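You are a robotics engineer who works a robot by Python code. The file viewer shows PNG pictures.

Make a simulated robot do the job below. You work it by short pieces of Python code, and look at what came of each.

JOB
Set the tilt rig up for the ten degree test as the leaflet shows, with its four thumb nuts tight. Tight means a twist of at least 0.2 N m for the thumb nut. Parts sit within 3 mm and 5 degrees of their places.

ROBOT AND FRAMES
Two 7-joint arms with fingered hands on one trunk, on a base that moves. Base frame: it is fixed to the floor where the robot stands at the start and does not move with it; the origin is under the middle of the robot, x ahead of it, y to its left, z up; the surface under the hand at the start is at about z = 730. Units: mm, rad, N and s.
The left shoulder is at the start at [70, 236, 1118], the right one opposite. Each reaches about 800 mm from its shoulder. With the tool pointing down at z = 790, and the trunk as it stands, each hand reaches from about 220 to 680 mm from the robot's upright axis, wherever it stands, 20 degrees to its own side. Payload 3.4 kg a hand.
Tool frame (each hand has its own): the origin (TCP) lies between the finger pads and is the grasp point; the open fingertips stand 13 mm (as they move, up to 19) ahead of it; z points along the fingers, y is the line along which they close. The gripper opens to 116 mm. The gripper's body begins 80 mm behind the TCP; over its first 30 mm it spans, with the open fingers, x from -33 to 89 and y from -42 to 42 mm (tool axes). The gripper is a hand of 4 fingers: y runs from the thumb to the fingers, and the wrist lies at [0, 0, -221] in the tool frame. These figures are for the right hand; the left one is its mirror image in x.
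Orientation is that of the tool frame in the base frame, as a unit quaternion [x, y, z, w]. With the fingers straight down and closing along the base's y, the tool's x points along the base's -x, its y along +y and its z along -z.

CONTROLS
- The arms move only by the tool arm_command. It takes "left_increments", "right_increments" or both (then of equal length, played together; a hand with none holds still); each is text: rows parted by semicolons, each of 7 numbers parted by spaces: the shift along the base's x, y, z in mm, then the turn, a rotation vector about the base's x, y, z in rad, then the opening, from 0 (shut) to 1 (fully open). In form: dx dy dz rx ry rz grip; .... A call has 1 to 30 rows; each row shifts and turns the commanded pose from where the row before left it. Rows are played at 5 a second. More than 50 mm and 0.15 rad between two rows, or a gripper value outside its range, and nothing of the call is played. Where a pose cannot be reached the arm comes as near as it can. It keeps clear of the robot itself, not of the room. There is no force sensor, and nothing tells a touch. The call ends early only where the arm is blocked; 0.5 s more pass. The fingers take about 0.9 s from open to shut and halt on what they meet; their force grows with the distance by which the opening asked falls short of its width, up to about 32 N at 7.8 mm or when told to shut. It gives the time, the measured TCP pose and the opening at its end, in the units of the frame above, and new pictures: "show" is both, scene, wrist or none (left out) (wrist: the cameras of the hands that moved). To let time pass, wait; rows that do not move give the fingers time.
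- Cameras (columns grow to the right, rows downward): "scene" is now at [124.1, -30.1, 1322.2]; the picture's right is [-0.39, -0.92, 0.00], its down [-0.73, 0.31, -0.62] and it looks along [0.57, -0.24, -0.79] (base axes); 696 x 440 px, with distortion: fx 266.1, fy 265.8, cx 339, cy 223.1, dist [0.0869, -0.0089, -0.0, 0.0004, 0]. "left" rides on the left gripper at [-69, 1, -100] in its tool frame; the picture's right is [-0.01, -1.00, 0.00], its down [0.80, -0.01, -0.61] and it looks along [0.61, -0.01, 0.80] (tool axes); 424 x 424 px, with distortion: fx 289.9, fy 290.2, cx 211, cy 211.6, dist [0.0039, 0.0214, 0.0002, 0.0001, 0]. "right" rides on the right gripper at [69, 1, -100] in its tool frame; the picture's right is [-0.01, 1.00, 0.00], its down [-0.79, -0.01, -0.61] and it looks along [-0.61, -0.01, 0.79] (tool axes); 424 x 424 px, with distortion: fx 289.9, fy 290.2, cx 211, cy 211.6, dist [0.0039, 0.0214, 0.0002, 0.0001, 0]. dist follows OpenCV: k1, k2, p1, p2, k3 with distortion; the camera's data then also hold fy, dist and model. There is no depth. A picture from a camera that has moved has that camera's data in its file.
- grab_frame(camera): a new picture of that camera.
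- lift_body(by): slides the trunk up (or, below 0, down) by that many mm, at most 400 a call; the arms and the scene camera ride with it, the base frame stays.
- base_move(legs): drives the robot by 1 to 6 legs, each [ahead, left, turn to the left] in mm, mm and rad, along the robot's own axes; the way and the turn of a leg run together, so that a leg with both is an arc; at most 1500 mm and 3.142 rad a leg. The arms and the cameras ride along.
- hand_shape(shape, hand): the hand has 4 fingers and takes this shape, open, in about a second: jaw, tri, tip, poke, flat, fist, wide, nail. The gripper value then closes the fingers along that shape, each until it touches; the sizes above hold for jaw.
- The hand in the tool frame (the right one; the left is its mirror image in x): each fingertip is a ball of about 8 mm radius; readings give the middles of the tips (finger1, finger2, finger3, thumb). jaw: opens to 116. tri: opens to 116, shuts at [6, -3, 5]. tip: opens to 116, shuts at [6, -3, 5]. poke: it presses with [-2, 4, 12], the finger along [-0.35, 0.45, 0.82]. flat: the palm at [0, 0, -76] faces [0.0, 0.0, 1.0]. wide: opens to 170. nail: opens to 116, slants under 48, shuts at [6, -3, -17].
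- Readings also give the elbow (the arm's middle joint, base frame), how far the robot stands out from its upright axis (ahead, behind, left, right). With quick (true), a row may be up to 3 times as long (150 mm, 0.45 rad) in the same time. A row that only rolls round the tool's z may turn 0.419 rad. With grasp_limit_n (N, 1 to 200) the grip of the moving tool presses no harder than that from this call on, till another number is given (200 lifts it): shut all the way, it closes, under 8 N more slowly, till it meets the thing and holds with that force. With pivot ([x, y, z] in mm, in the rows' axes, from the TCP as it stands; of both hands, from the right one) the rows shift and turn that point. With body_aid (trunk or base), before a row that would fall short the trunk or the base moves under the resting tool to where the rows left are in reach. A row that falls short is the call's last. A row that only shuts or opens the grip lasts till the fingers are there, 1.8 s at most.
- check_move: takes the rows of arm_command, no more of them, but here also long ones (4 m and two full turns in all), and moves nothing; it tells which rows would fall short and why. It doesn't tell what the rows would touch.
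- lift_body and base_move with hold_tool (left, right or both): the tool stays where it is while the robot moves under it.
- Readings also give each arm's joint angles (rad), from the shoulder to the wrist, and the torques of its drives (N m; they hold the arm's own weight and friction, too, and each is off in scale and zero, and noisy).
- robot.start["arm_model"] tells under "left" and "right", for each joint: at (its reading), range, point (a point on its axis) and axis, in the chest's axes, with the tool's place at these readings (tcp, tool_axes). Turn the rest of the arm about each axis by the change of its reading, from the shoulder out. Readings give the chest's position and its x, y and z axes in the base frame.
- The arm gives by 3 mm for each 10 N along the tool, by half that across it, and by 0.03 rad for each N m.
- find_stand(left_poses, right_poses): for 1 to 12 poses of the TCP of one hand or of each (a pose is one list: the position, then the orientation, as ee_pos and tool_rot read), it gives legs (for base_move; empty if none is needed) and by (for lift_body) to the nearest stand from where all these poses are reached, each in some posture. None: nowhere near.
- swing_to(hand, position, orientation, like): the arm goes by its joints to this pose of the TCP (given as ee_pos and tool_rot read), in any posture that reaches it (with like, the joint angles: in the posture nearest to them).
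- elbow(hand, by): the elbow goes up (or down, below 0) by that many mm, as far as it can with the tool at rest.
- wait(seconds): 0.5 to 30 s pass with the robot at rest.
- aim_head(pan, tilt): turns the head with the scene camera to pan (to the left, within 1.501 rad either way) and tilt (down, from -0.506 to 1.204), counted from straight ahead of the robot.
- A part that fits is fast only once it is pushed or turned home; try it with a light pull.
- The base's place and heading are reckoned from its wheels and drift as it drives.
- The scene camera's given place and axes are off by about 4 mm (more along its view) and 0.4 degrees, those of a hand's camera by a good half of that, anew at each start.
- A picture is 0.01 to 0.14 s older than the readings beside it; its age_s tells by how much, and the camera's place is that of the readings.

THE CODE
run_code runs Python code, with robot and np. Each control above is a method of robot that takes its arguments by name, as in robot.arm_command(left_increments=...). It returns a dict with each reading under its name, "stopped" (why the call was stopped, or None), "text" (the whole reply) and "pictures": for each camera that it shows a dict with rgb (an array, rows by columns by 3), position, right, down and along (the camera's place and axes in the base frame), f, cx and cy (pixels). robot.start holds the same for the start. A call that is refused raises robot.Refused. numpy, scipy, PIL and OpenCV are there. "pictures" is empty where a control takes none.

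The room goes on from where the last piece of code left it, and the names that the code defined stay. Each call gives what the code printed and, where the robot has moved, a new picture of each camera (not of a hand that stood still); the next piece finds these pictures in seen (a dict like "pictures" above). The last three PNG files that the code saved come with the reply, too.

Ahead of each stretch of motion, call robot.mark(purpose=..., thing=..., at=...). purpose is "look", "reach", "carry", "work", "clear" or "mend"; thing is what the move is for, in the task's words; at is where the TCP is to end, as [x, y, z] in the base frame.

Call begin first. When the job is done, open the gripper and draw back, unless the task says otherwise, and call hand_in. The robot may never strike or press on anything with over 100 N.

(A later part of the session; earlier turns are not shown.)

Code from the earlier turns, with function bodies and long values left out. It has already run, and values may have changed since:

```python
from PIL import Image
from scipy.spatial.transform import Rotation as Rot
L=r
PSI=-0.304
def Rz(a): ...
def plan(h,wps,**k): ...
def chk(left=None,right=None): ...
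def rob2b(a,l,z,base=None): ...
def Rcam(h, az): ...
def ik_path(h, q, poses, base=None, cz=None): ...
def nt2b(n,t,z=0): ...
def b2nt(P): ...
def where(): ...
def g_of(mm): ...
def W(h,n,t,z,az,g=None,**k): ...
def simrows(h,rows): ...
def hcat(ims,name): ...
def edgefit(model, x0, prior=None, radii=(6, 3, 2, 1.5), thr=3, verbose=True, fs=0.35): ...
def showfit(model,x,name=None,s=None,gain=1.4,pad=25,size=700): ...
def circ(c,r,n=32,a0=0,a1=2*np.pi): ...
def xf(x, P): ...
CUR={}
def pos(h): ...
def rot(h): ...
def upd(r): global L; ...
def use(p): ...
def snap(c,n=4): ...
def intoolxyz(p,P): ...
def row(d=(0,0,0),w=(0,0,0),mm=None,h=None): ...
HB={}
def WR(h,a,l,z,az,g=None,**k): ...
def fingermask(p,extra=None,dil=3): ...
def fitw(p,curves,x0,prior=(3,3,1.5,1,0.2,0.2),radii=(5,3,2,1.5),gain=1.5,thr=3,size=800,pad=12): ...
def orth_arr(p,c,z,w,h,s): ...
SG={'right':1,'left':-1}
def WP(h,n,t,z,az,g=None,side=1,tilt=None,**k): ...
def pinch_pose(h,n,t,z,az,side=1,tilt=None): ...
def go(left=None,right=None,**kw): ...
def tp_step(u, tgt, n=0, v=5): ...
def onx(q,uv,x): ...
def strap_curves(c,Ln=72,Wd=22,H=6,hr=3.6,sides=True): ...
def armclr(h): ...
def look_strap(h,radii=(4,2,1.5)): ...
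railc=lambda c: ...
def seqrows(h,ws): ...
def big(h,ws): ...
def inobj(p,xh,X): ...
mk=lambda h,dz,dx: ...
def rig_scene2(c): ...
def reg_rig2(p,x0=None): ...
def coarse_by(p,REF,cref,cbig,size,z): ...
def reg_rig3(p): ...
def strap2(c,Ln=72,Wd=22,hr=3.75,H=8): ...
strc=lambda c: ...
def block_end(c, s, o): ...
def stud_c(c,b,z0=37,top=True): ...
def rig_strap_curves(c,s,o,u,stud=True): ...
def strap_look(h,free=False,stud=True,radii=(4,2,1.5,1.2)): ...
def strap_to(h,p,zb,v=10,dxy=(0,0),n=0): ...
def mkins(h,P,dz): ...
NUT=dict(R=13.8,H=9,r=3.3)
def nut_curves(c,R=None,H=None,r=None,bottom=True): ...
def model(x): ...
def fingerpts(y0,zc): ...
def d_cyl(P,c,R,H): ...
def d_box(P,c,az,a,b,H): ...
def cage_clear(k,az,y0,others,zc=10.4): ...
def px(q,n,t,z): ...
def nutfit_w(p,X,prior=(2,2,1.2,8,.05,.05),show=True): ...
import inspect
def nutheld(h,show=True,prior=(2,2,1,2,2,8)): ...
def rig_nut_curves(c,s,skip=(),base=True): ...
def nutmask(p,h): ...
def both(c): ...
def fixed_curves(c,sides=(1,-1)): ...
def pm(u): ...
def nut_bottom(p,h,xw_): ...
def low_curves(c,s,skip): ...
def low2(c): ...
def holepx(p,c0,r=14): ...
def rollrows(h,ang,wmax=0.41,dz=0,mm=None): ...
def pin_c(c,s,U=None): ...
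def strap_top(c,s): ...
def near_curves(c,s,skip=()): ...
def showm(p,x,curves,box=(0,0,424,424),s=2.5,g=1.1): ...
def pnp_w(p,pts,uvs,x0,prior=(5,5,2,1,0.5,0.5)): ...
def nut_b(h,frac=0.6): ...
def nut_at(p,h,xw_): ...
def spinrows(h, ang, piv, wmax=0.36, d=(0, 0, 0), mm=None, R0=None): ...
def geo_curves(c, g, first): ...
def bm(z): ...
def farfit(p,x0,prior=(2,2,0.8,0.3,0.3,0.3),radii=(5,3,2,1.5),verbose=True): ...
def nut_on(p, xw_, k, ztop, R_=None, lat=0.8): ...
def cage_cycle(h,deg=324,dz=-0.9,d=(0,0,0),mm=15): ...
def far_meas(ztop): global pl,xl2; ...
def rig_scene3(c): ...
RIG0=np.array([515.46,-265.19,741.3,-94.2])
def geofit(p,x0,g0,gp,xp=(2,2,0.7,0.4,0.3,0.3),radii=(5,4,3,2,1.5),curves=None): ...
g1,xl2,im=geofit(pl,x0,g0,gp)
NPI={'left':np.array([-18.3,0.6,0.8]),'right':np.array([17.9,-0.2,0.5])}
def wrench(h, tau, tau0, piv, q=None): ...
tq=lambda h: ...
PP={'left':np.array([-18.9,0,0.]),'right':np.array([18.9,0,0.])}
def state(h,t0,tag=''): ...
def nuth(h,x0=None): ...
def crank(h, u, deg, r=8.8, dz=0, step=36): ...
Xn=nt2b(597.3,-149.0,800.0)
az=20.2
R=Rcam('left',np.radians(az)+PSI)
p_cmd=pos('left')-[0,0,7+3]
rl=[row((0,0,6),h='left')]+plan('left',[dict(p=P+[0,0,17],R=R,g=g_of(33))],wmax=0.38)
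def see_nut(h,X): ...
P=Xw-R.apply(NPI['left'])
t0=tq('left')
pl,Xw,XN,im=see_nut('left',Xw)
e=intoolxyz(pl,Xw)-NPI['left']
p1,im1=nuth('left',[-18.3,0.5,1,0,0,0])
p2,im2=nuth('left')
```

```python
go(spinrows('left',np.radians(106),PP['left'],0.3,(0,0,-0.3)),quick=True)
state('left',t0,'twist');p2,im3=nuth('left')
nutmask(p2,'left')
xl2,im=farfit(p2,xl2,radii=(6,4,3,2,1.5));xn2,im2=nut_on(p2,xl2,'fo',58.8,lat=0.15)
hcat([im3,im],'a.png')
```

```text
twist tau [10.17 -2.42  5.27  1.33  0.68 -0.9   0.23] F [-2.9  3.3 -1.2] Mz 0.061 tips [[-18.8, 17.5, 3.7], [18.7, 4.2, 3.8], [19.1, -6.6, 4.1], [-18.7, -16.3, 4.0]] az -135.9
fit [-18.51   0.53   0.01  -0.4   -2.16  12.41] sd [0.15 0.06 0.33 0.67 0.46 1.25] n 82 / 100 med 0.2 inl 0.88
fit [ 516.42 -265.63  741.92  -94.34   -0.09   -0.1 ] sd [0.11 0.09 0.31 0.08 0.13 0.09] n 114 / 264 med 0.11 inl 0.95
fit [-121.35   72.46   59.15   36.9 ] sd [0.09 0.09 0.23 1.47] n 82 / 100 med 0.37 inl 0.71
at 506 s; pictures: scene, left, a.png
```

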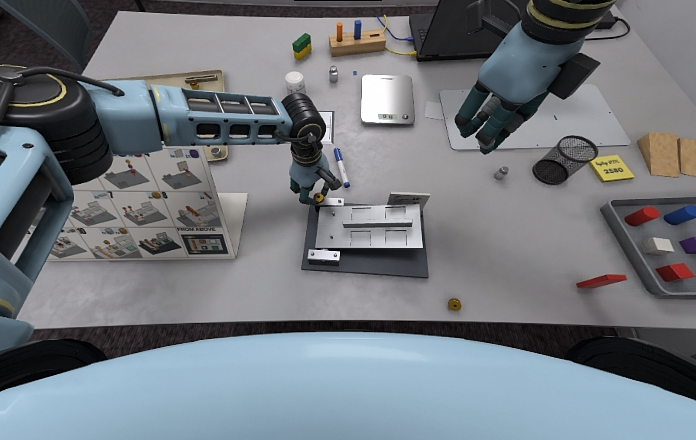

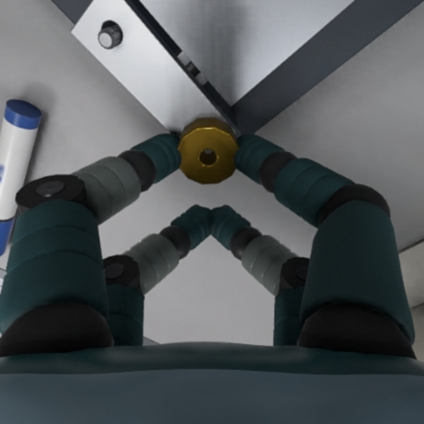

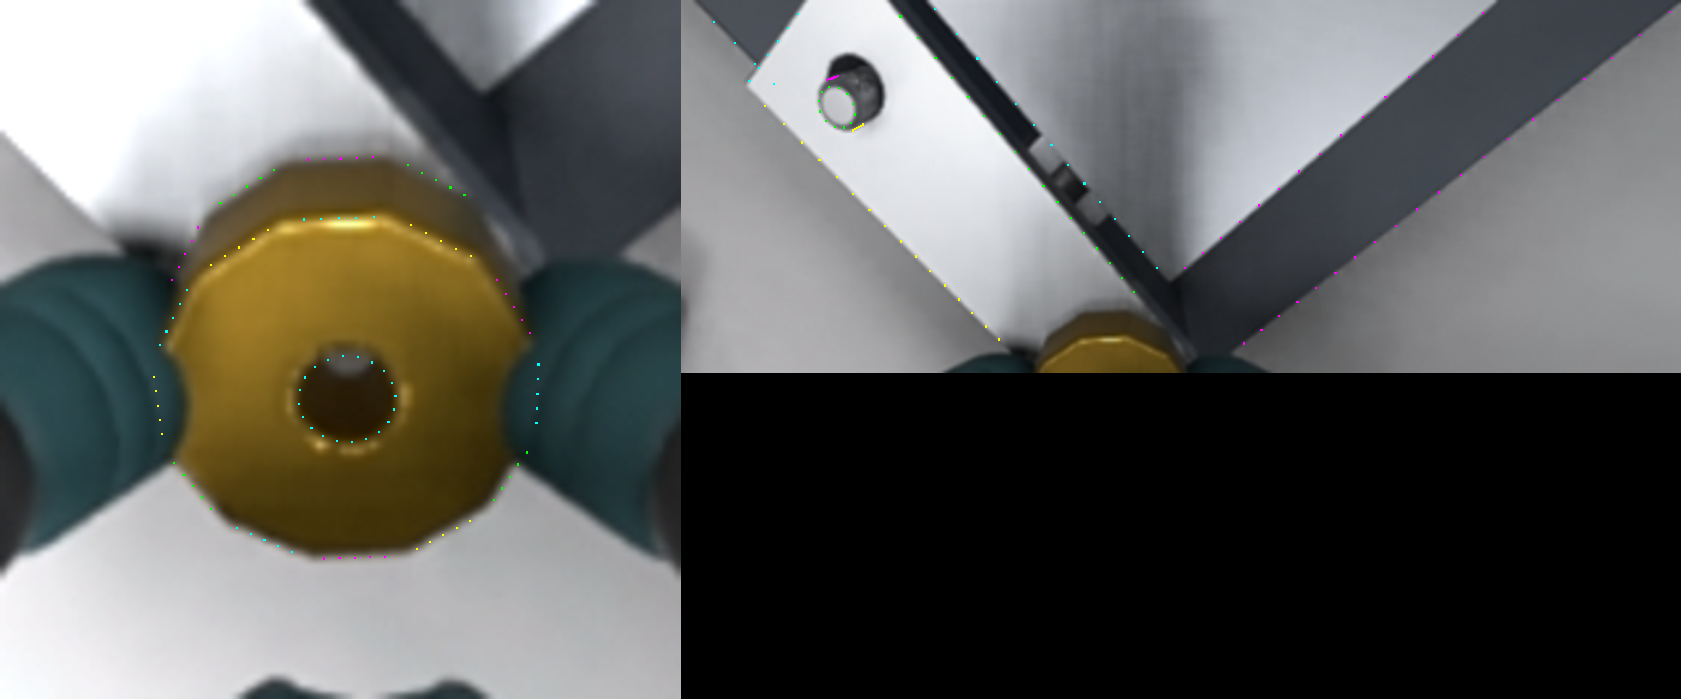

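```python
def pinch_cycle(h,deg,lim=14,up=3.0,mm=32,back=None,corr=True):
    e=HB[h][:3]-NPI[h] if corr else np.zeros(3)      # where the nut is, against where it should be, in the tool frame
    R0=rot(h);back=deg if back is None else back
    d=R0.apply(e);rows=[row(mm=mm,h=h)]
    b=spinrows(h,-np.radians(back),PP[h],0.42,d,mm=mm,R0=R0)
    n=len(b);prof=np.sin(np.linspace(0,np.pi,n+1))**0.6*up;prof[-1]=0
    for i,x in enumerate(b): x[2]+=prof[i+1]-prof[i]
    rows+=b+[row(mm=27,h=h)]+[row(mm=0,h=h)]*4
    rows+=spinrows(h,np.radians(deg),PP[h],0.36,(0,0,-deg/360),mm=0,R0=Rz(np.radians(back))*R0)
    go(**{h:rows},quick=True,grasp_limit_n=lim)
for i in range(1):
    pinch_cycle('left',150)
    state('left',t0,'twist');p2,im3=nuth('left');nutmask(p2,'left')
    xl2,im=farfit(p2,xl2,radii=(6,4,3,2,1.5));xn2,im2=nut_on(p2,xl2,'fo',58.8,lat=0.15);print(L['clock'])
hcat([im3,im],'a.png')
```

```text
twist tau [10.15 -1.79  5.5   1.14  0.65 -0.78  0.27] F [-2.4  2.8 -1.9] Mz 0.011 tips [[-18.5, 18.2, 3.8], [19.5, 4.9, 4.7], [19.4, -4.7, 3.9], [-18.7, -16.3, 4.0]] az -136.1
fit [-18.29   1.09   1.86  -0.06  -2.72  -3.7 ] sd [0.15 0.07 0.34 0.78 0.46 1.32] n 80 / 100 med 0.19 inl 0.8
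fit [ 515.08 -265.83  741.6   -94.29   -0.1    -0.03] sd [0.11 0.09 0.32 0.08 0.13 0.09] n 114 / 264 med 0.09 inl 0.96
fit [-121.32   72.59   58.56   -6.47] sd [0.1  0.09 0.23 1.58] n 79 / 100 med 0.39 inl 0.61
512.3
at 512 s; pictures: scene, a.png
```

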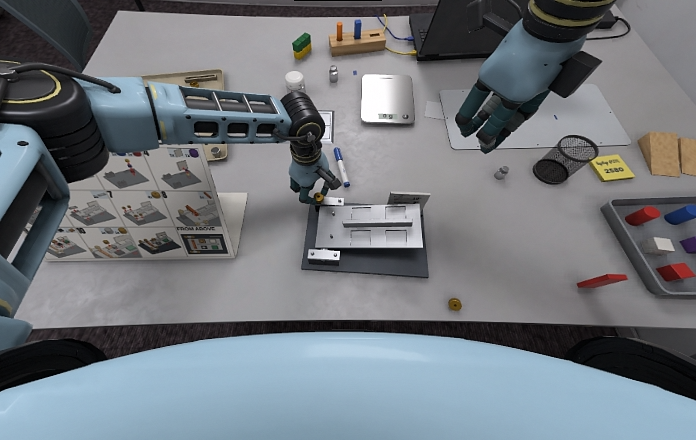

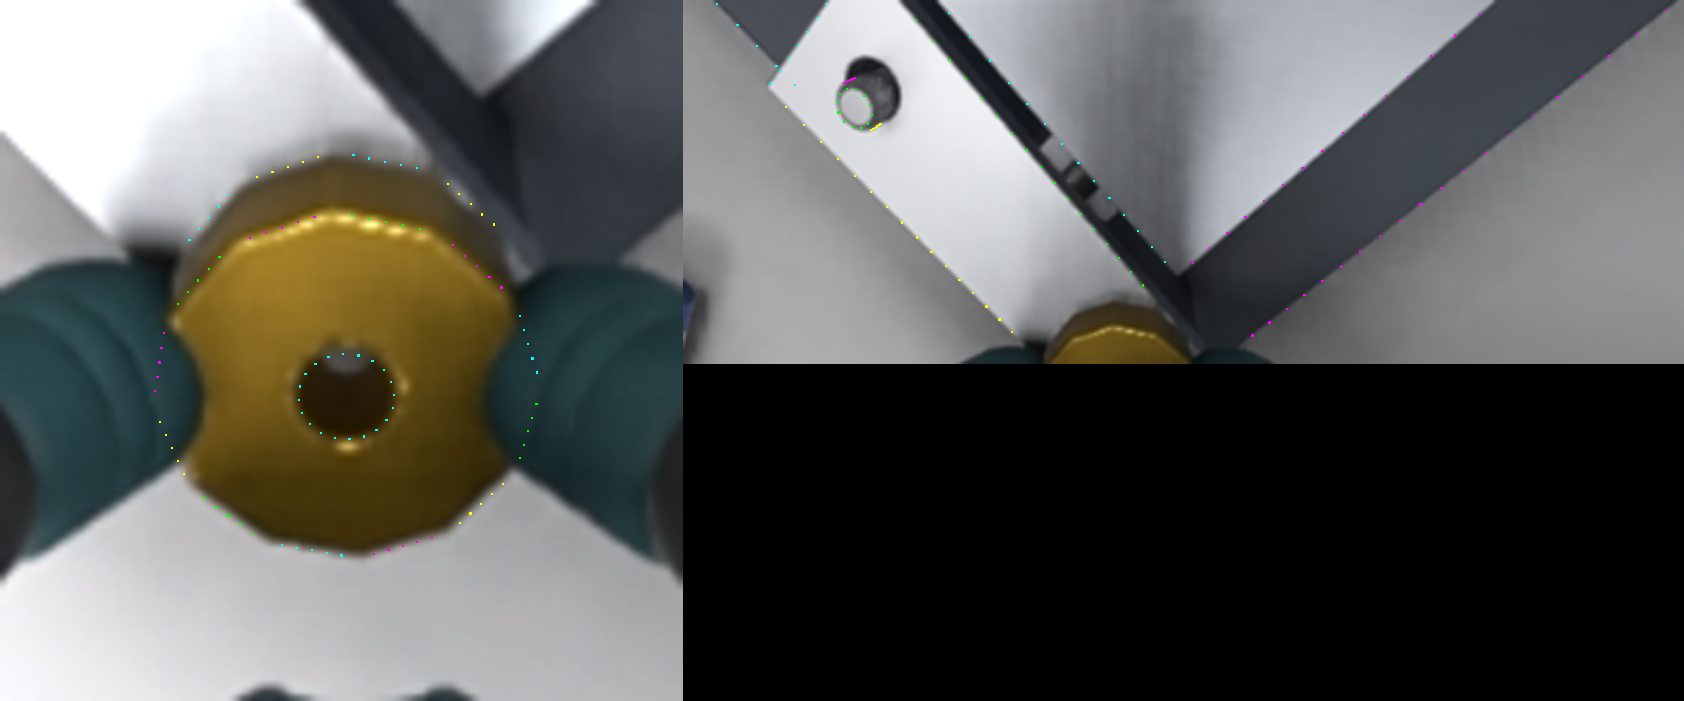

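```python
def far_check():
    global p2,xl2,xn2,im3
    state('left',t0,'twist');p2,im3=nuth('left');nutmask(p2,'left')
    xl2,im=farfit(p2,xl2,radii=(6,4,3,2,1.5));xn2,im2=nut_on(p2,xl2,'fo',58,lat=0.15);return wrench('left',tq('left'),t0,PP['left'])
pinch_cycle('left',150);w=far_check()
hcat([im3],'a.png')
```

```text
twist tau [ 9.64 -2.54  4.56  2.11  0.9  -0.66  0.21] F [-3.9  1.8 -0.7] Mz 0.054 tips [[-19.0, 16.8, 4.1], [19.2, 6.3, 0.2], [19.7, -6.2, 0.1], [-18.0, -17.3, 2.6]] az -135.8
fit [-18.3   -0.09   1.65  -0.05  -1.8  -12.9 ] sd [0.16 0.06 0.35 0.71 0.45 1.24] n 79 / 100 med 0.15 inl 0.89
fit [ 515.85 -265.23  741.22  -94.29   -0.05   -0.18] sd [0.11 0.09 0.32 0.08 0.14 0.09] n 114 / 264 med 0.11 inl 0.96
fit [-121.37   72.54   58.22    2.67] sd [0.09 0.08 0.23 1.58] n 76 / 95 med 0.32 inl 0.68
at 519 s; pictures: scene, left, a.png
```

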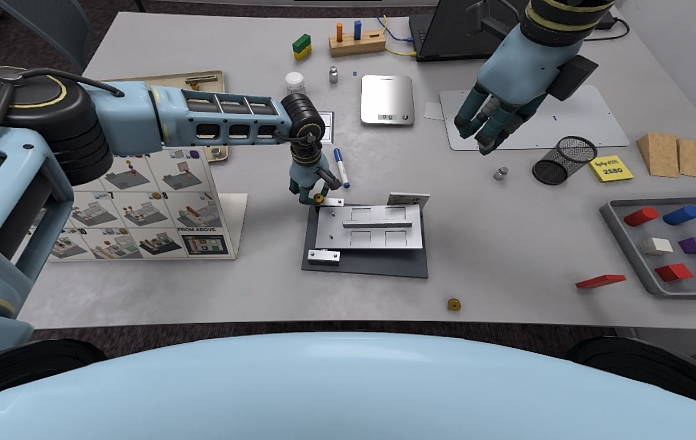

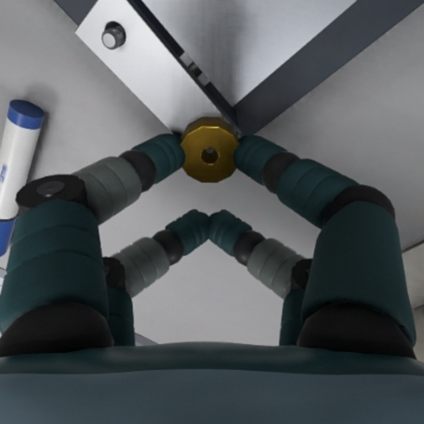

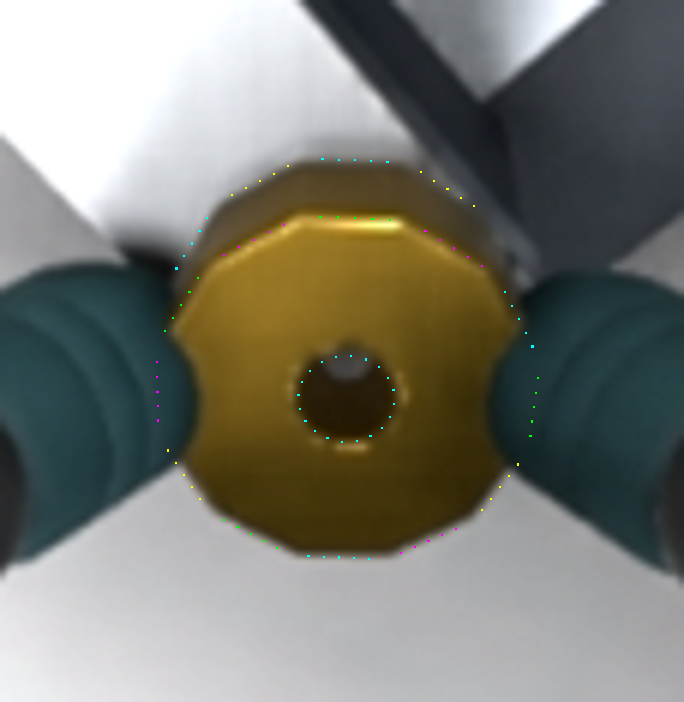

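```python
pinch_cycle('left',150);w=far_check()
hcat([im3],'a.png')
```

```text
twist tau [ 9.28 -1.84  4.1   1.65  0.68 -0.39  0.16] F [-2.6  1.  -0. ] Mz 0.088 tips [[-19.0, 16.8, 4.1], [19.2, 6.3, 0.2], [19.7, -6.2, 0.1], [-19.1, -17.3, 4.1]] az -135.8
fit [-17.68  -0.04   1.52  -0.81  -1.84   1.26] sd [0.16 0.07 0.34 0.74 0.48 1.29] n 81 / 100 med 0.18 inl 0.81
fit [ 515.18 -265.18  742.32  -94.38    0.     -0.09] sd [0.11 0.1  0.33 0.08 0.14 0.09] n 113 / 264 med 0.1 inl 0.94
fit [-121.37   72.49   57.97   17.08] sd [0.09 0.09 0.22 1.46] n 81 / 100 med 0.36 inl 0.69
at 525 s; pictures: scene, a.png
```

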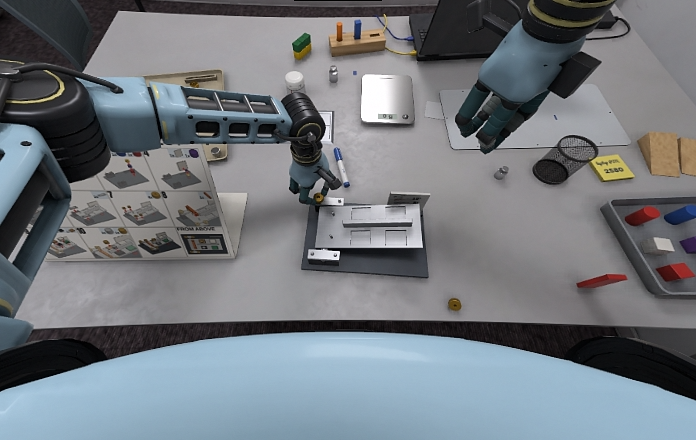

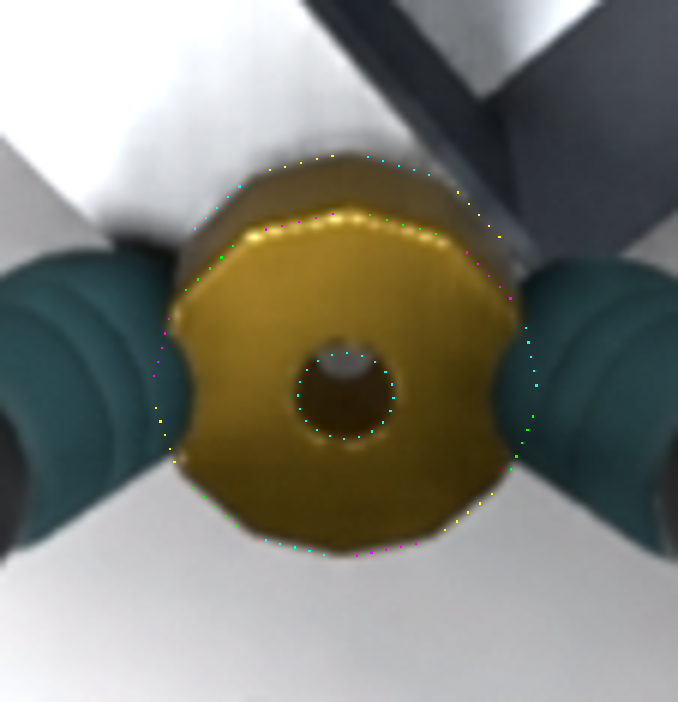

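```python
h='left';e=HB[h][:3]-NPI[h]+[0,0,0.8];R0=rot(h)
back=136   # puts the tips on flats again
rows=[row(mm=32,h=h)]+spinrows(h,-np.radians(back),PP[h],0.42,R0.apply(e),mm=32,R0=R0)+[row(mm=27,h=h)]+[row(mm=0,h=h)]*7
go(rows,quick=True,grasp_limit_n=200)
state('left',t0,'closed');p1,im1=nuth('left');t2=tq('left')
go(spinrows('left',np.radians(18),PP['left'],0.12))
state('left',t0,'twist');p2,im2=nuth('left')
hcat([im1,im2],'a.png')
```

```text
closed tau [10.4  -0.28  4.4   0.79  0.29  0.09  0.26] F [ 0.4  0.3 -2.8] Mz -0.025 tips [[-19.1, 16.8, 2.9], [18.7, 5.3, 2.8], [18.8, -4.1, 4.0], [-19.1, -16.6, 2.5]] az 0.1
fit [-17.94   0.6    0.4    0.63   1.12  15.16] sd [0.15 0.06 0.33 0.84 0.52 1.38] n 74 / 95 med 0.2 inl 0.95
twist tau [10.25 -0.17  3.85  1.24  0.46  0.16  0.18] F [ 1.5  0.2 -2.4] Mz 0.052 tips [[-19.1, 16.8, 2.9], [18.7, 5.3, 2.8], [18.8, -4.1, 4.0], [-19.1, -16.6, 2.5]] az -17.7
fit [-17.89   0.99   0.82   2.92  -0.73   9.01] sd [0.15 0.06 0.33 0.71 0.47 1.31] n 78 / 100 med 0.2 inl 0.85
at 531 s; pictures: scene, left, a.png
```

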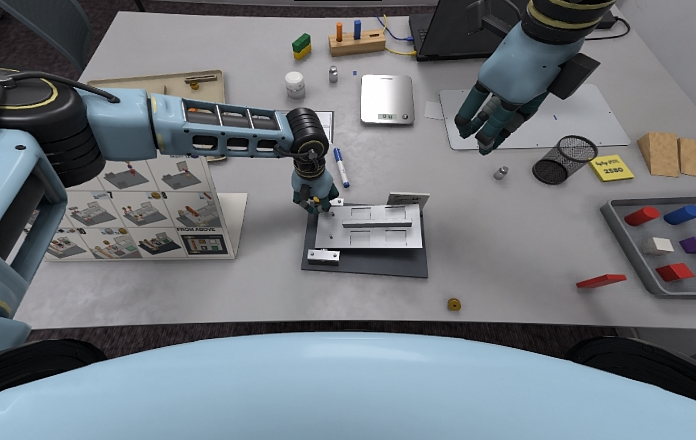

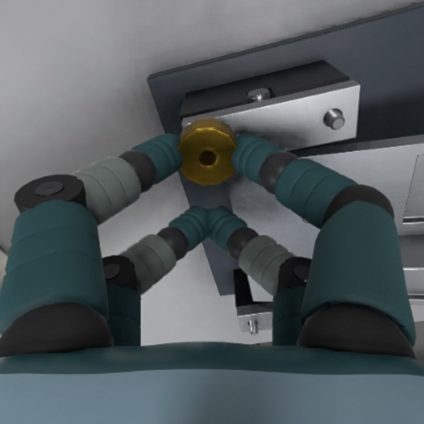

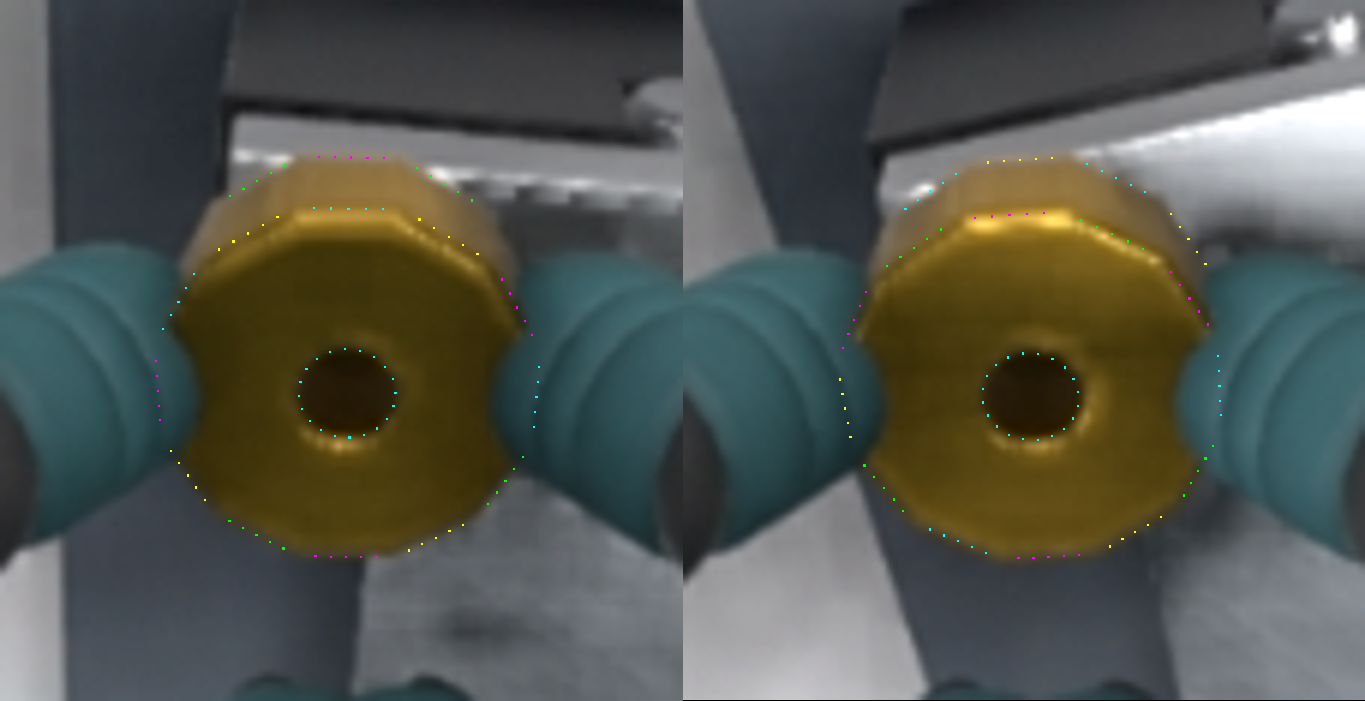

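```python
go(spinrows('left',np.radians(24),PP['left'],0.14))
state('left',t0,'twist');p2,im2=nuth('left')
hcat([im2],'a.png')
```

```text
twist tau [ 9.63 -0.05  4.51  1.62  0.35 -0.13  0.02] F [ 0.3 -0.9 -1.9] Mz 0.191 tips [[-19.1, 16.8, 2.9], [18.7, 5.3, 2.8], [18.8, -4.1, 4.0], [-18.6, -14.9, 3.3]] az -41.5
fit [-18.13   0.97   0.14   2.37  -1.02   6.17] sd [0.17 0.06 0.37 0.71 0.54 1.34] n 75 / 100 med 0.16 inl 0.8
at 532 s; pictures: scene, left, a.png
```

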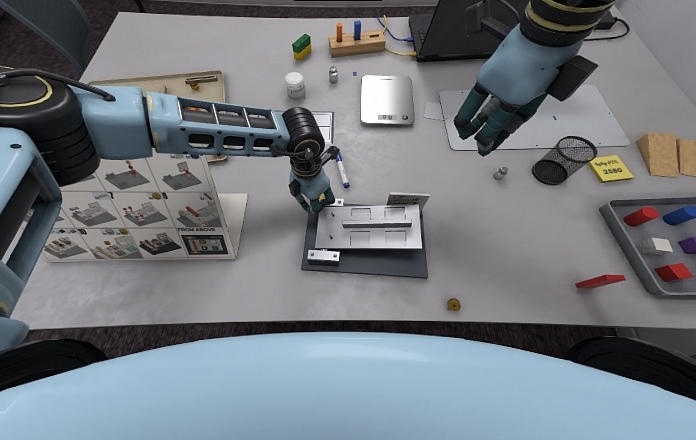

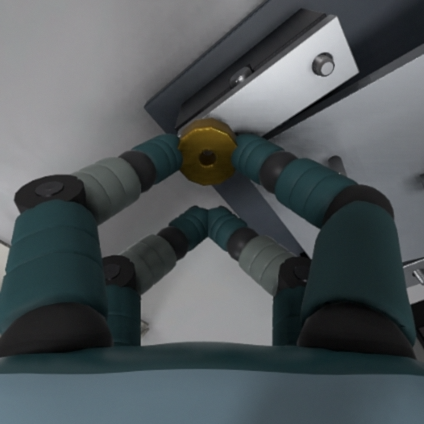

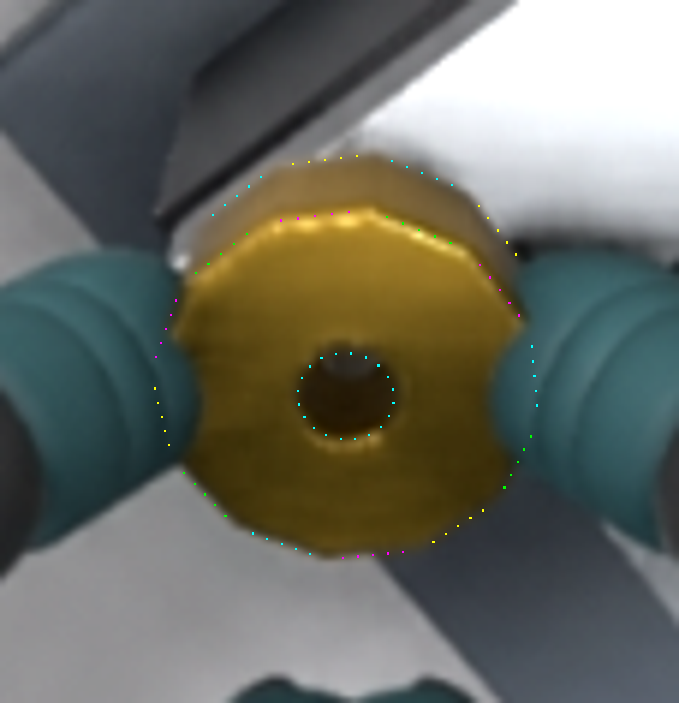

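```python
print(L['clock'])
go(spinrows('left',np.radians(20),PP['left'],0.13))
state('left',t0,'twist');p2,im2=nuth('left')
hcat([im2],'a.png')
```

```text
531.8
twist tau [10.18  0.22  4.4   0.99  0.17  0.08  0.02] F [ 0.7  0.1 -2.6] Mz 0.211 tips [[-19.3, 16.4, 2.6], [18.7, 5.3, 2.8], [18.8, -4.1, 4.0], [-19.0, -15.4, 2.4]] az -61.4
fit [-18.51   0.78  -0.63   1.65  -2.27  32.64] sd [0.19 0.06 0.39 0.74 0.53 1.37] n 74 / 95 med 0.19 inl 0.84
at 533 s; pictures: scene, left, a.png
```

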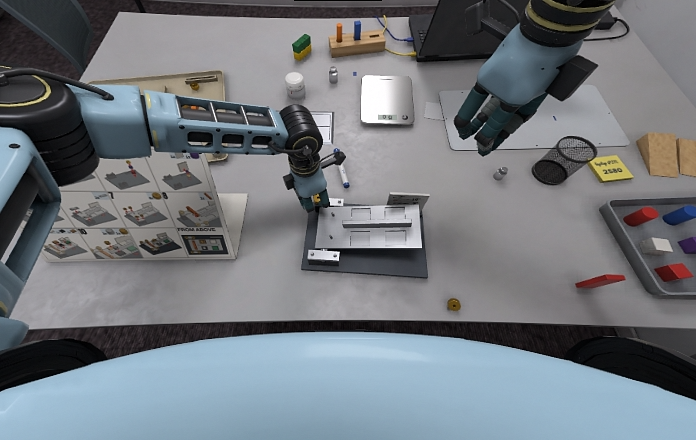

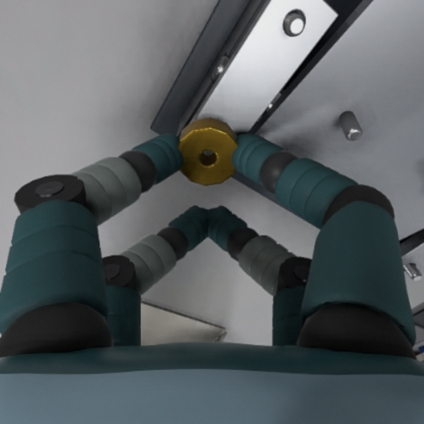

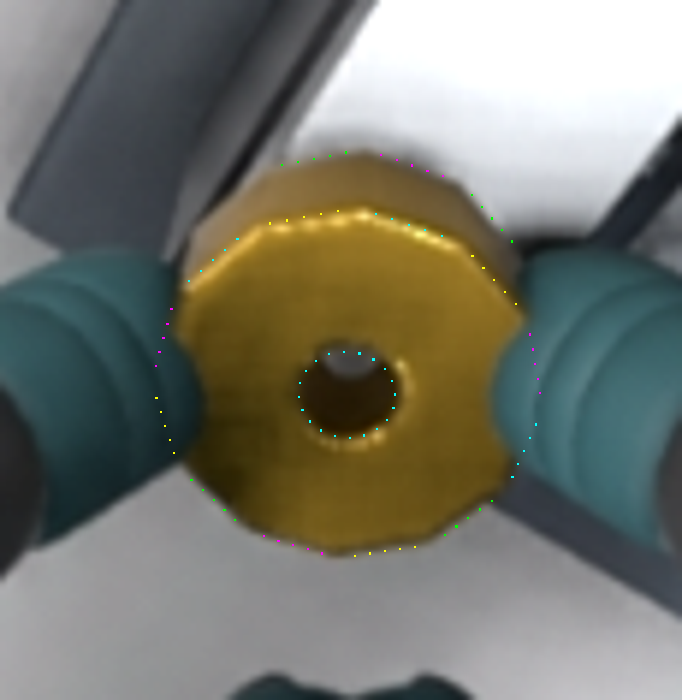

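```python
go(spinrows('left',np.radians(24),PP['left'],0.14))
state('left',t0,'twist');p2,im2=nuth('left')
hcat([im2],'a.png')
```

```text
twist tau [ 9.49 -0.79  4.82  1.78  0.56 -0.34 -0.21] F [-1.5 -1.4 -2. ] Mz 0.411 tips [[-19.2, 16.8, 3.6], [18.7, 5.3, 2.8], [18.8, -4.1, 4.0], [-20.4, -15.8, 2.2]] az -85.3
fit [-18.35   0.69  -1.25   0.89  -2.5   28.23] sd [0.14 0.06 0.3  0.62 0.46 1.23] n 80 / 100 med 0.18 inl 0.81
at 535 s; pictures: scene, left, a.png
```

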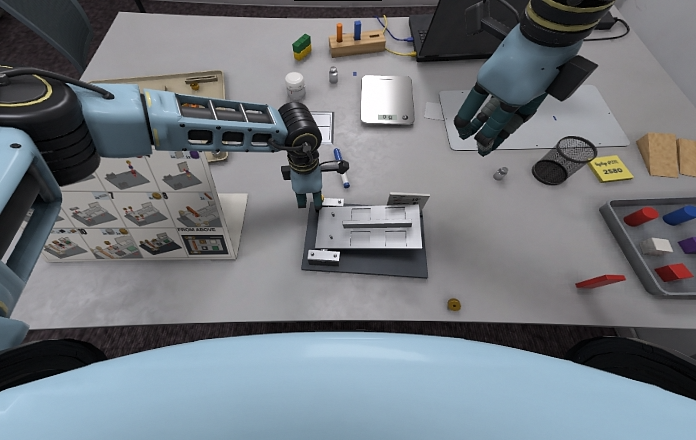

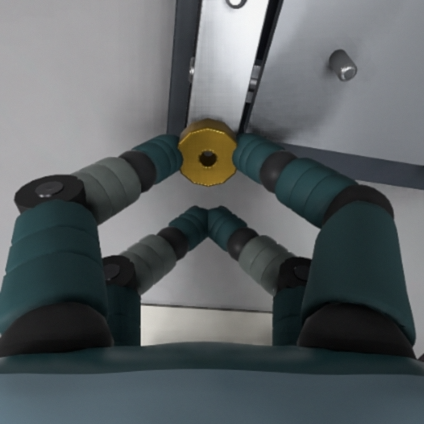

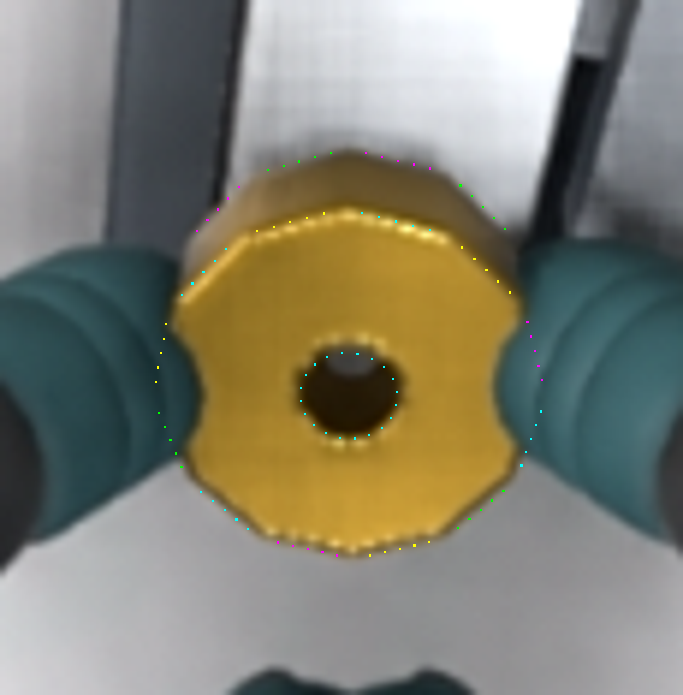

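```python
NUT['T']=14.0
def leanR(psi,th): return Rz(np.radians(psi)+PSI)*Rot.from_rotvec([0,np.radians(th),0])     # axis leans by th toward desk azimuth psi
def lean_model(p,x,cl=None,poly=False):
    R=leanR(x[3],x[4])*Rz(np.radians(x[5]) if len(x)>5 else 0);X=nt2b(*x[:3]);c=R.inv().apply(p['position']-X) if cl is None else cl
    if poly: cs=nut_curves(c)
    else:
        a=np.arctan2(c[1],c[0]);cs=[circ([0,0,0],13,28),circ([0,0,0],3.25,12),circ([0,0,-9.6],13,12,a-1.1,a+1.1)]
    return [(p,R.apply(C)+X) for C in cs]
ps=snap('scene',12)
xl_=edgefit(lambda x:lean_model(ps,x),[347,-455,742.5,180,33],prior=(4,4,0.7,30,5),radii=(3,2,1.5),thr=1.5)
hcat(showfit(lambda x:lean_model(ps,x),xl_,None,s=18,pad=8,gain=1.2),'a.png')
for az in (0,-20,20):
    w=WP('right',xl_[0],xl_[1],742,az,36);simrows('right',plan('right',[w]))
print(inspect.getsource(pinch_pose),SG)
```

```text
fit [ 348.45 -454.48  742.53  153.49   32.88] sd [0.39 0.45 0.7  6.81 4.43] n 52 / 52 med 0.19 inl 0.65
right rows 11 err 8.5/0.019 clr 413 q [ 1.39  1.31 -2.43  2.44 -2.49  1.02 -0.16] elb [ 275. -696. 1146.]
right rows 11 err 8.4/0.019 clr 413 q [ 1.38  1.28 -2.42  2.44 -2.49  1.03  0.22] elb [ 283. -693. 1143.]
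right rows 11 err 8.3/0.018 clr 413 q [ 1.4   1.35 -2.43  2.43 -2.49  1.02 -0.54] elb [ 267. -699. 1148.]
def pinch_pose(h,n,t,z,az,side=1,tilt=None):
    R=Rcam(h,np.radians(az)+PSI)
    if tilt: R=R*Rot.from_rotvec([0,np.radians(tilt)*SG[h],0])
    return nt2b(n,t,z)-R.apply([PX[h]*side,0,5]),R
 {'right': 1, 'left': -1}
at 535 s; pictures: a.png
```

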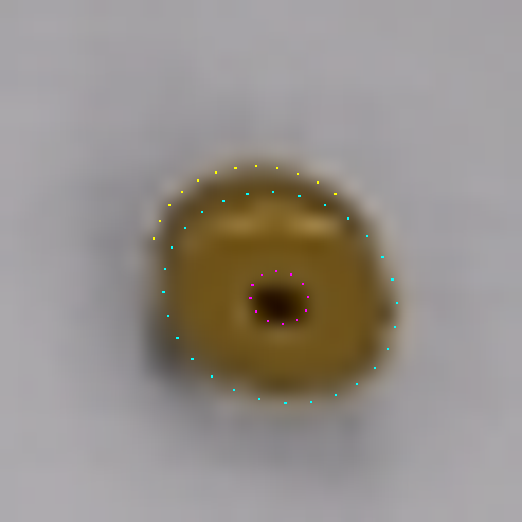

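```python
w=WP('right',348.4,-454.5,741,-15,36)
chk(None,plan('right',[w]))
print(robot.find_stand(right_poses=[list(map(float,np.r_[w['p'],w['R'].as_quat()]))])['text'])
cz=L['chest position'][2];b=L['robot x, y, heading']
for dz,back in ((0,0),(50,0),(90,0),(130,0),(0,50),(0,90)):
    bb=[b[0]-back*np.cos(b[2]),b[1]-back*np.sin(b[2]),b[2]]
    o=ik_path('right',L['right_joint angles'],[(w['p']+[0,0,70],w['R']),(w['p'],w['R'])],base=bb,cz=cz+dz);print(dz,back,round(max(s['ep'] for s in o),1),o[-1]['q'].round(2))
print([ (j['range']) for j in robot.start['arm_model']['right']['joints']] if 'joints' in robot.start['arm_model']['right'] else robot.start['arm_model']['right'])
print(L['stands out'],cz)
```

```text
right right hand would fall short: row 7, 8, 9 (row 7: joint 4 at its end (1 is at the shoulder); short by 42.0 mm and 0.087 rad; another posture of the arm reaches the last pose; with body_aid the robot looks for a place from which the rows are in reach)
right fingertips at the last pose, as now bent (base frame): [[-15.0, -459.0, 741.0], [-45.0, -435.0, 740.0], [-37.0, -426.0, 739.0], [-8.0, -450.0, 741.0]]
legs: []
by: 0.0
0 0 31.8 [ 1.51  1.23 -2.56  2.44 -2.5   0.99  0.19]
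50 0 15.4 [ 1.34  1.08 -2.52  2.26 -2.59  0.89  0.31]
90 0 1.6 [ 1.03  1.08 -2.26  2.12 -2.63  0.88  0.24]
130 0 0.0 [ 0.92  0.98 -2.21  1.95 -2.66  0.81  0.27]
0 50 1.7 [ 1.3   1.24 -2.19  2.32 -2.31  1.04 -0.  ]
0 90 0.0 [ 1.31  1.18 -2.11  2.21 -2.18  1.04 -0.09]
{'at': [1.62001, 0.84858, -1.15, 1.7647, -1.44304, 2.01097, 2.52235], 'range': [[-1.15192, 2.96706], [-0.40143, 2.56563], [-2.56563, 2.56563], [0.03491, 2.51327], [-2.86234, 2.86234], [-2.00713, 2.00713], [-3.00197, 3.00197]], 'point': [[66.4, -168.9, 0.3], [66.4, -235.8, 0.4], [120.6, -297.4, 3.2], [266.0, -423.7, 22.6], [339.0, -369.9, 67.7], [446.9, -217.9, 156.1], [447.2, -217.9, 101.1]], 'axis': [[0.0, -1.0, 0.0003], [0.0524, -0.0003, -0.9986], [0.6602, -0.7503, 0.0349], [-0.3539, -0.2698, 0.8955], [0.5229, 0.7368, 0.4286], [-0.8142, 0.5805, -0.0047], [0.0054, -0.0005, -1.0]], 'slides': [False, False, False, False, False, False, False], 'tcp': [448.1, -218.0, -65.3], 'tool_axes': [[-1.0, 0.0002, -0.0054], [0.0002, 1.0, -0.0005], [0.0054, -0.0005, -1.0]]}
[529.0, 263.0, 383.0, 515.0] 1181.9
at 535 s; pictures: scene
```

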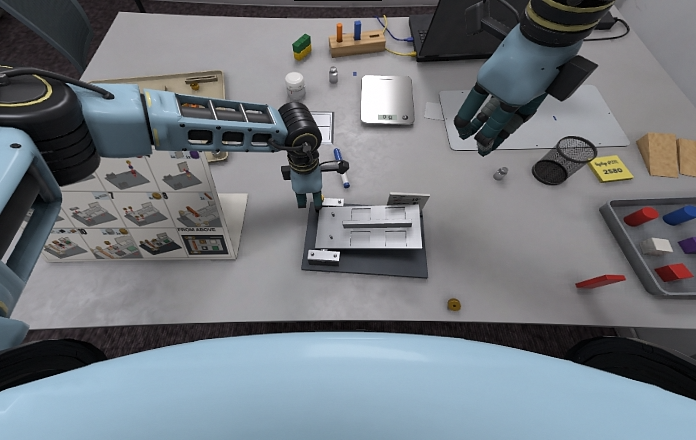

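```python
h='left'
rows=spinrows(h,-np.radians(4),PP[h],0.14,mm=20)[:2]+[row(mm=32,h=h)]
robot.mark(purpose="clear",thing="thumb nut",at=[float(v) for v in rob2b(400,200,1070)])
go(rows)
pl=snap('left',6);p2,im2=nuth('left');nutmask(p2,'left')
lp=b2nt(pos('left'))
go(plan('left',[W('left',lp[0],lp[1],850,-85,32,v=25),WR('left',400,200,1070,-10,32)],vmax=42))
ps=snap('scene',8)
xs,im=fitw(ps,rig_scene3,np.r_[RIG0,0,0],prior=(5,5,0.3,2,0.01,0.01),radii=(4,3,2,1.5),gain=1.2)
RREF=orth_arr(ps,(500,-267),741,400,280,1.0)
robot.mark(purpose="mend",thing="fallen thumb nut",at=[float(v) for v in w['p']])
upd(robot.base_move(legs=[[-100,0,0]]))
ps=snap('scene',10);print(where())
im=reg_rig3(ps)
xl_=edgefit(lambda x:lean_model(ps,x),xl_,prior=(4,4,0.7,30,5),radii=(3,2,1.5),thr=1.5)
hcat([im,im2]+showfit(lambda x:lean_model(ps,x),xl_,None,s=18,pad=8,gain=1.2),'a.png')
```

```text
fit [-17.85   0.36  -0.12   1.27  -1.92   1.58] sd [0.13 0.05 0.28 0.62 0.45 1.15] n 100 / 100 med 0.19 inl 0.79
fit [ 515.42 -265.45  741.48  -94.21   -0.     -0.  ] sd [0.21 0.22 0.28 0.12 0.01 0.01] n 100 / 100 med 0.13 inl 1.0
[  25.66 -193.44   -0.51]
match 0.82 -1.5
coarse [ 527.62 -265.73  741.3   -92.7 ]
fit [ 516.88 -265.48  741.38  -94.15   -0.      0.  ] sd [0.25 0.17 0.27 0.12 0.01 0.01] n 138 / 138 med 0.13 inl 0.98
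reg PSI -0.4202 ORG [-142.8   101.34    0.  ] res [0. 0. 0.]
robot [  24.31 -192.69   -0.56]
fit [ 348.49 -454.02  742.61  155.04   34.06] sd [0.55 0.5  0.7  9.74 4.26] n 52 / 52 med 0.4 inl 0.62
at 541 s; pictures: scene, right, left, a.png
```

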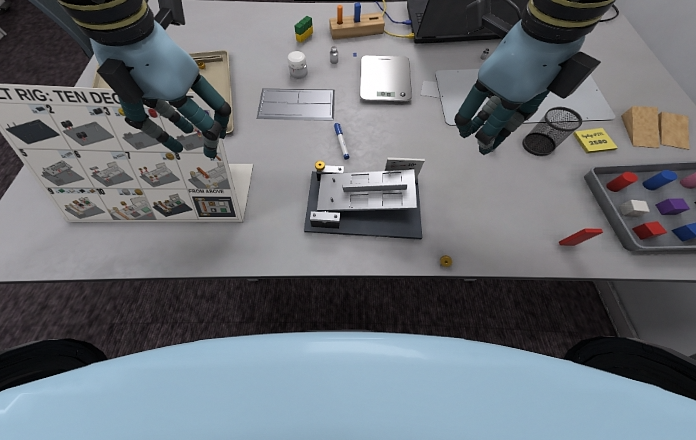

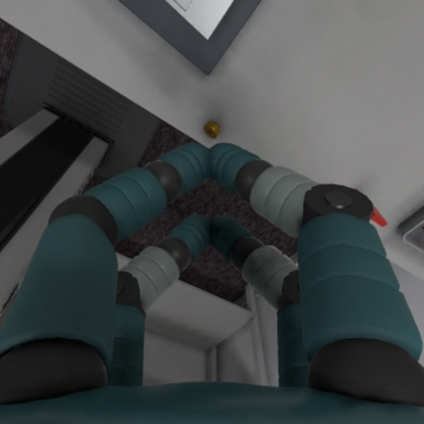

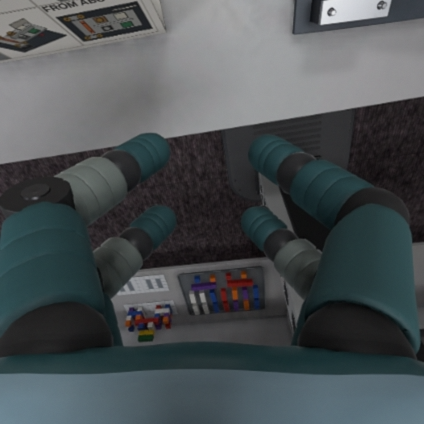

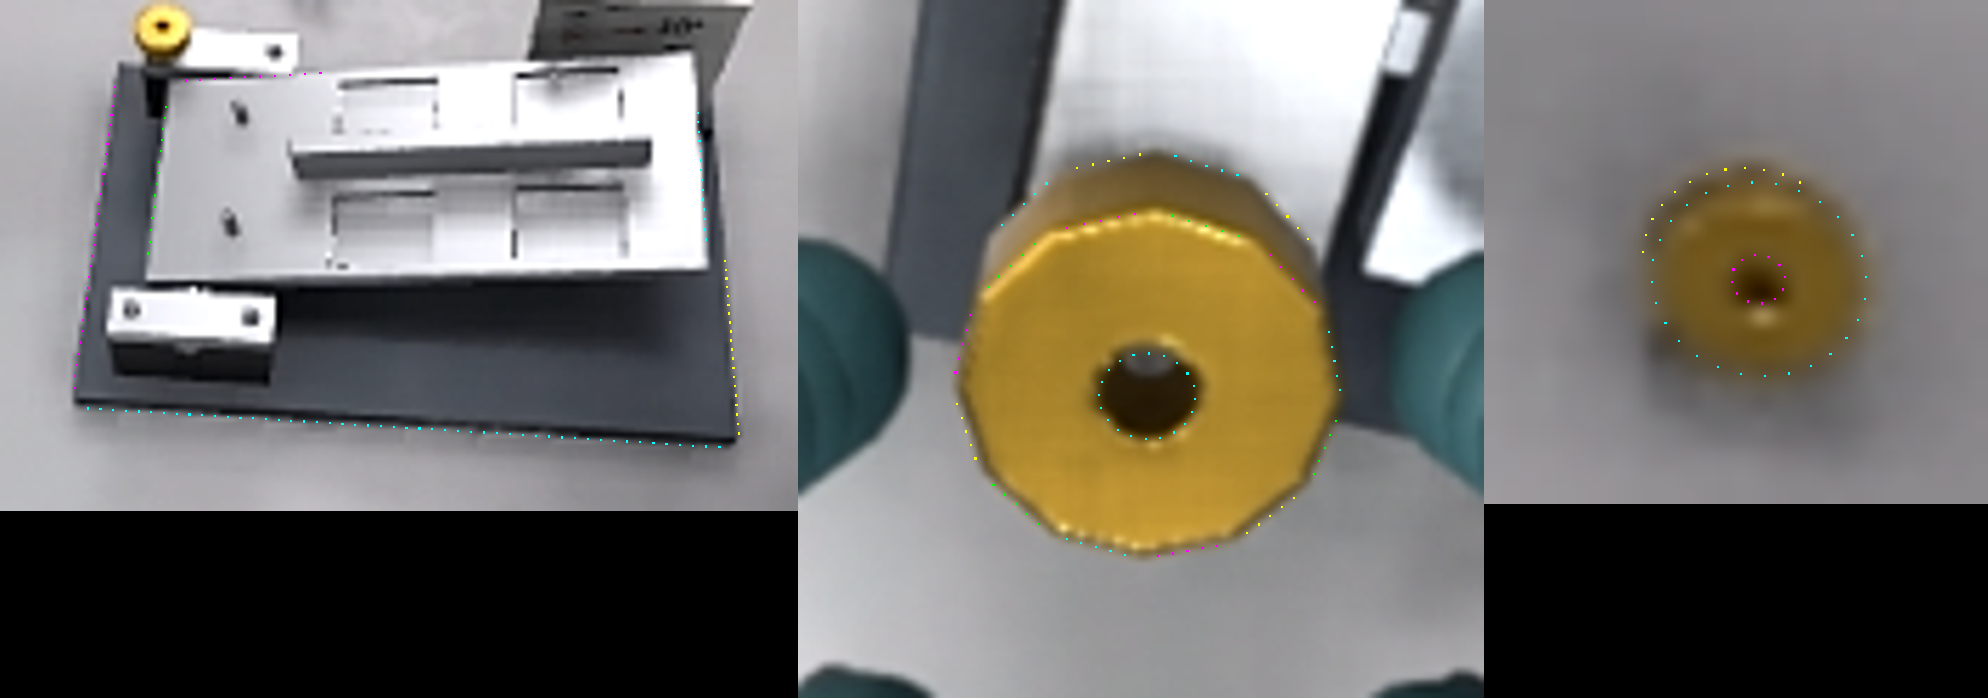

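```python
pr0=snap('right',8)
mdl=lambda x:lean_model(ps,x)+lean_model(pr0,x+np.r_[x[5:8],0,0,0,0,0])[:0]
xr=edgefit(lambda x:lean_model(pr0,x),xl_,prior=(4,4,0.5,30,5),radii=(4,3,2,1.5),thr=1.5)
a=showfit(lambda x:lean_model(pr0,x),xr,None,s=14,pad=8,gain=2)
az=float((xr[3]+xl_[3])/2-180);print(az)
w=WP('right',348.6,-454.2,741+34,az,38)
rr=plan('right',[dict(p=w['p']+[0,0,40],R=w['R'],g=w['g']),dict(w,v=18)],vmax=40);simrows('right',rr)
go(None,rr)
pr=snap('right',8);pr['mask']=fingermask(pr,dil=2)
xr=edgefit(lambda x:lean_model(pr,x),np.r_[xl_[:3],az+180,33],prior=(4,4,0.7,30,5),radii=(8,5,3,2),thr=1.5)
hcat([Image.fromarray(pr['rgb']).resize((640,640),Image.LANCZOS)]+showfit(lambda x:lean_model(pr,x),xr,None,s=8,pad=12,gain=1.3)+a,'a.png')
```

```text
fit [ 345.41 -452.6   742.61  147.68   33.53] sd [0.32 0.29 0.5  3.1  2.99] n 49 / 52 med 0.36 inl 0.67
-28.639276259725875
right rows 12 err 0.0/0.000 clr 439 q [ 1.39  1.23 -2.07  2.26 -2.07  1.12  0.08] elb [ 202. -680. 1146.]
fit [ 347.26 -452.75  742.44  155.42   32.62] sd [0.19 0.16 0.6  2.53 0.82] n 40 / 52 med 0.57 inl 0.5
at 544 s; pictures: scene, right, a.png
```

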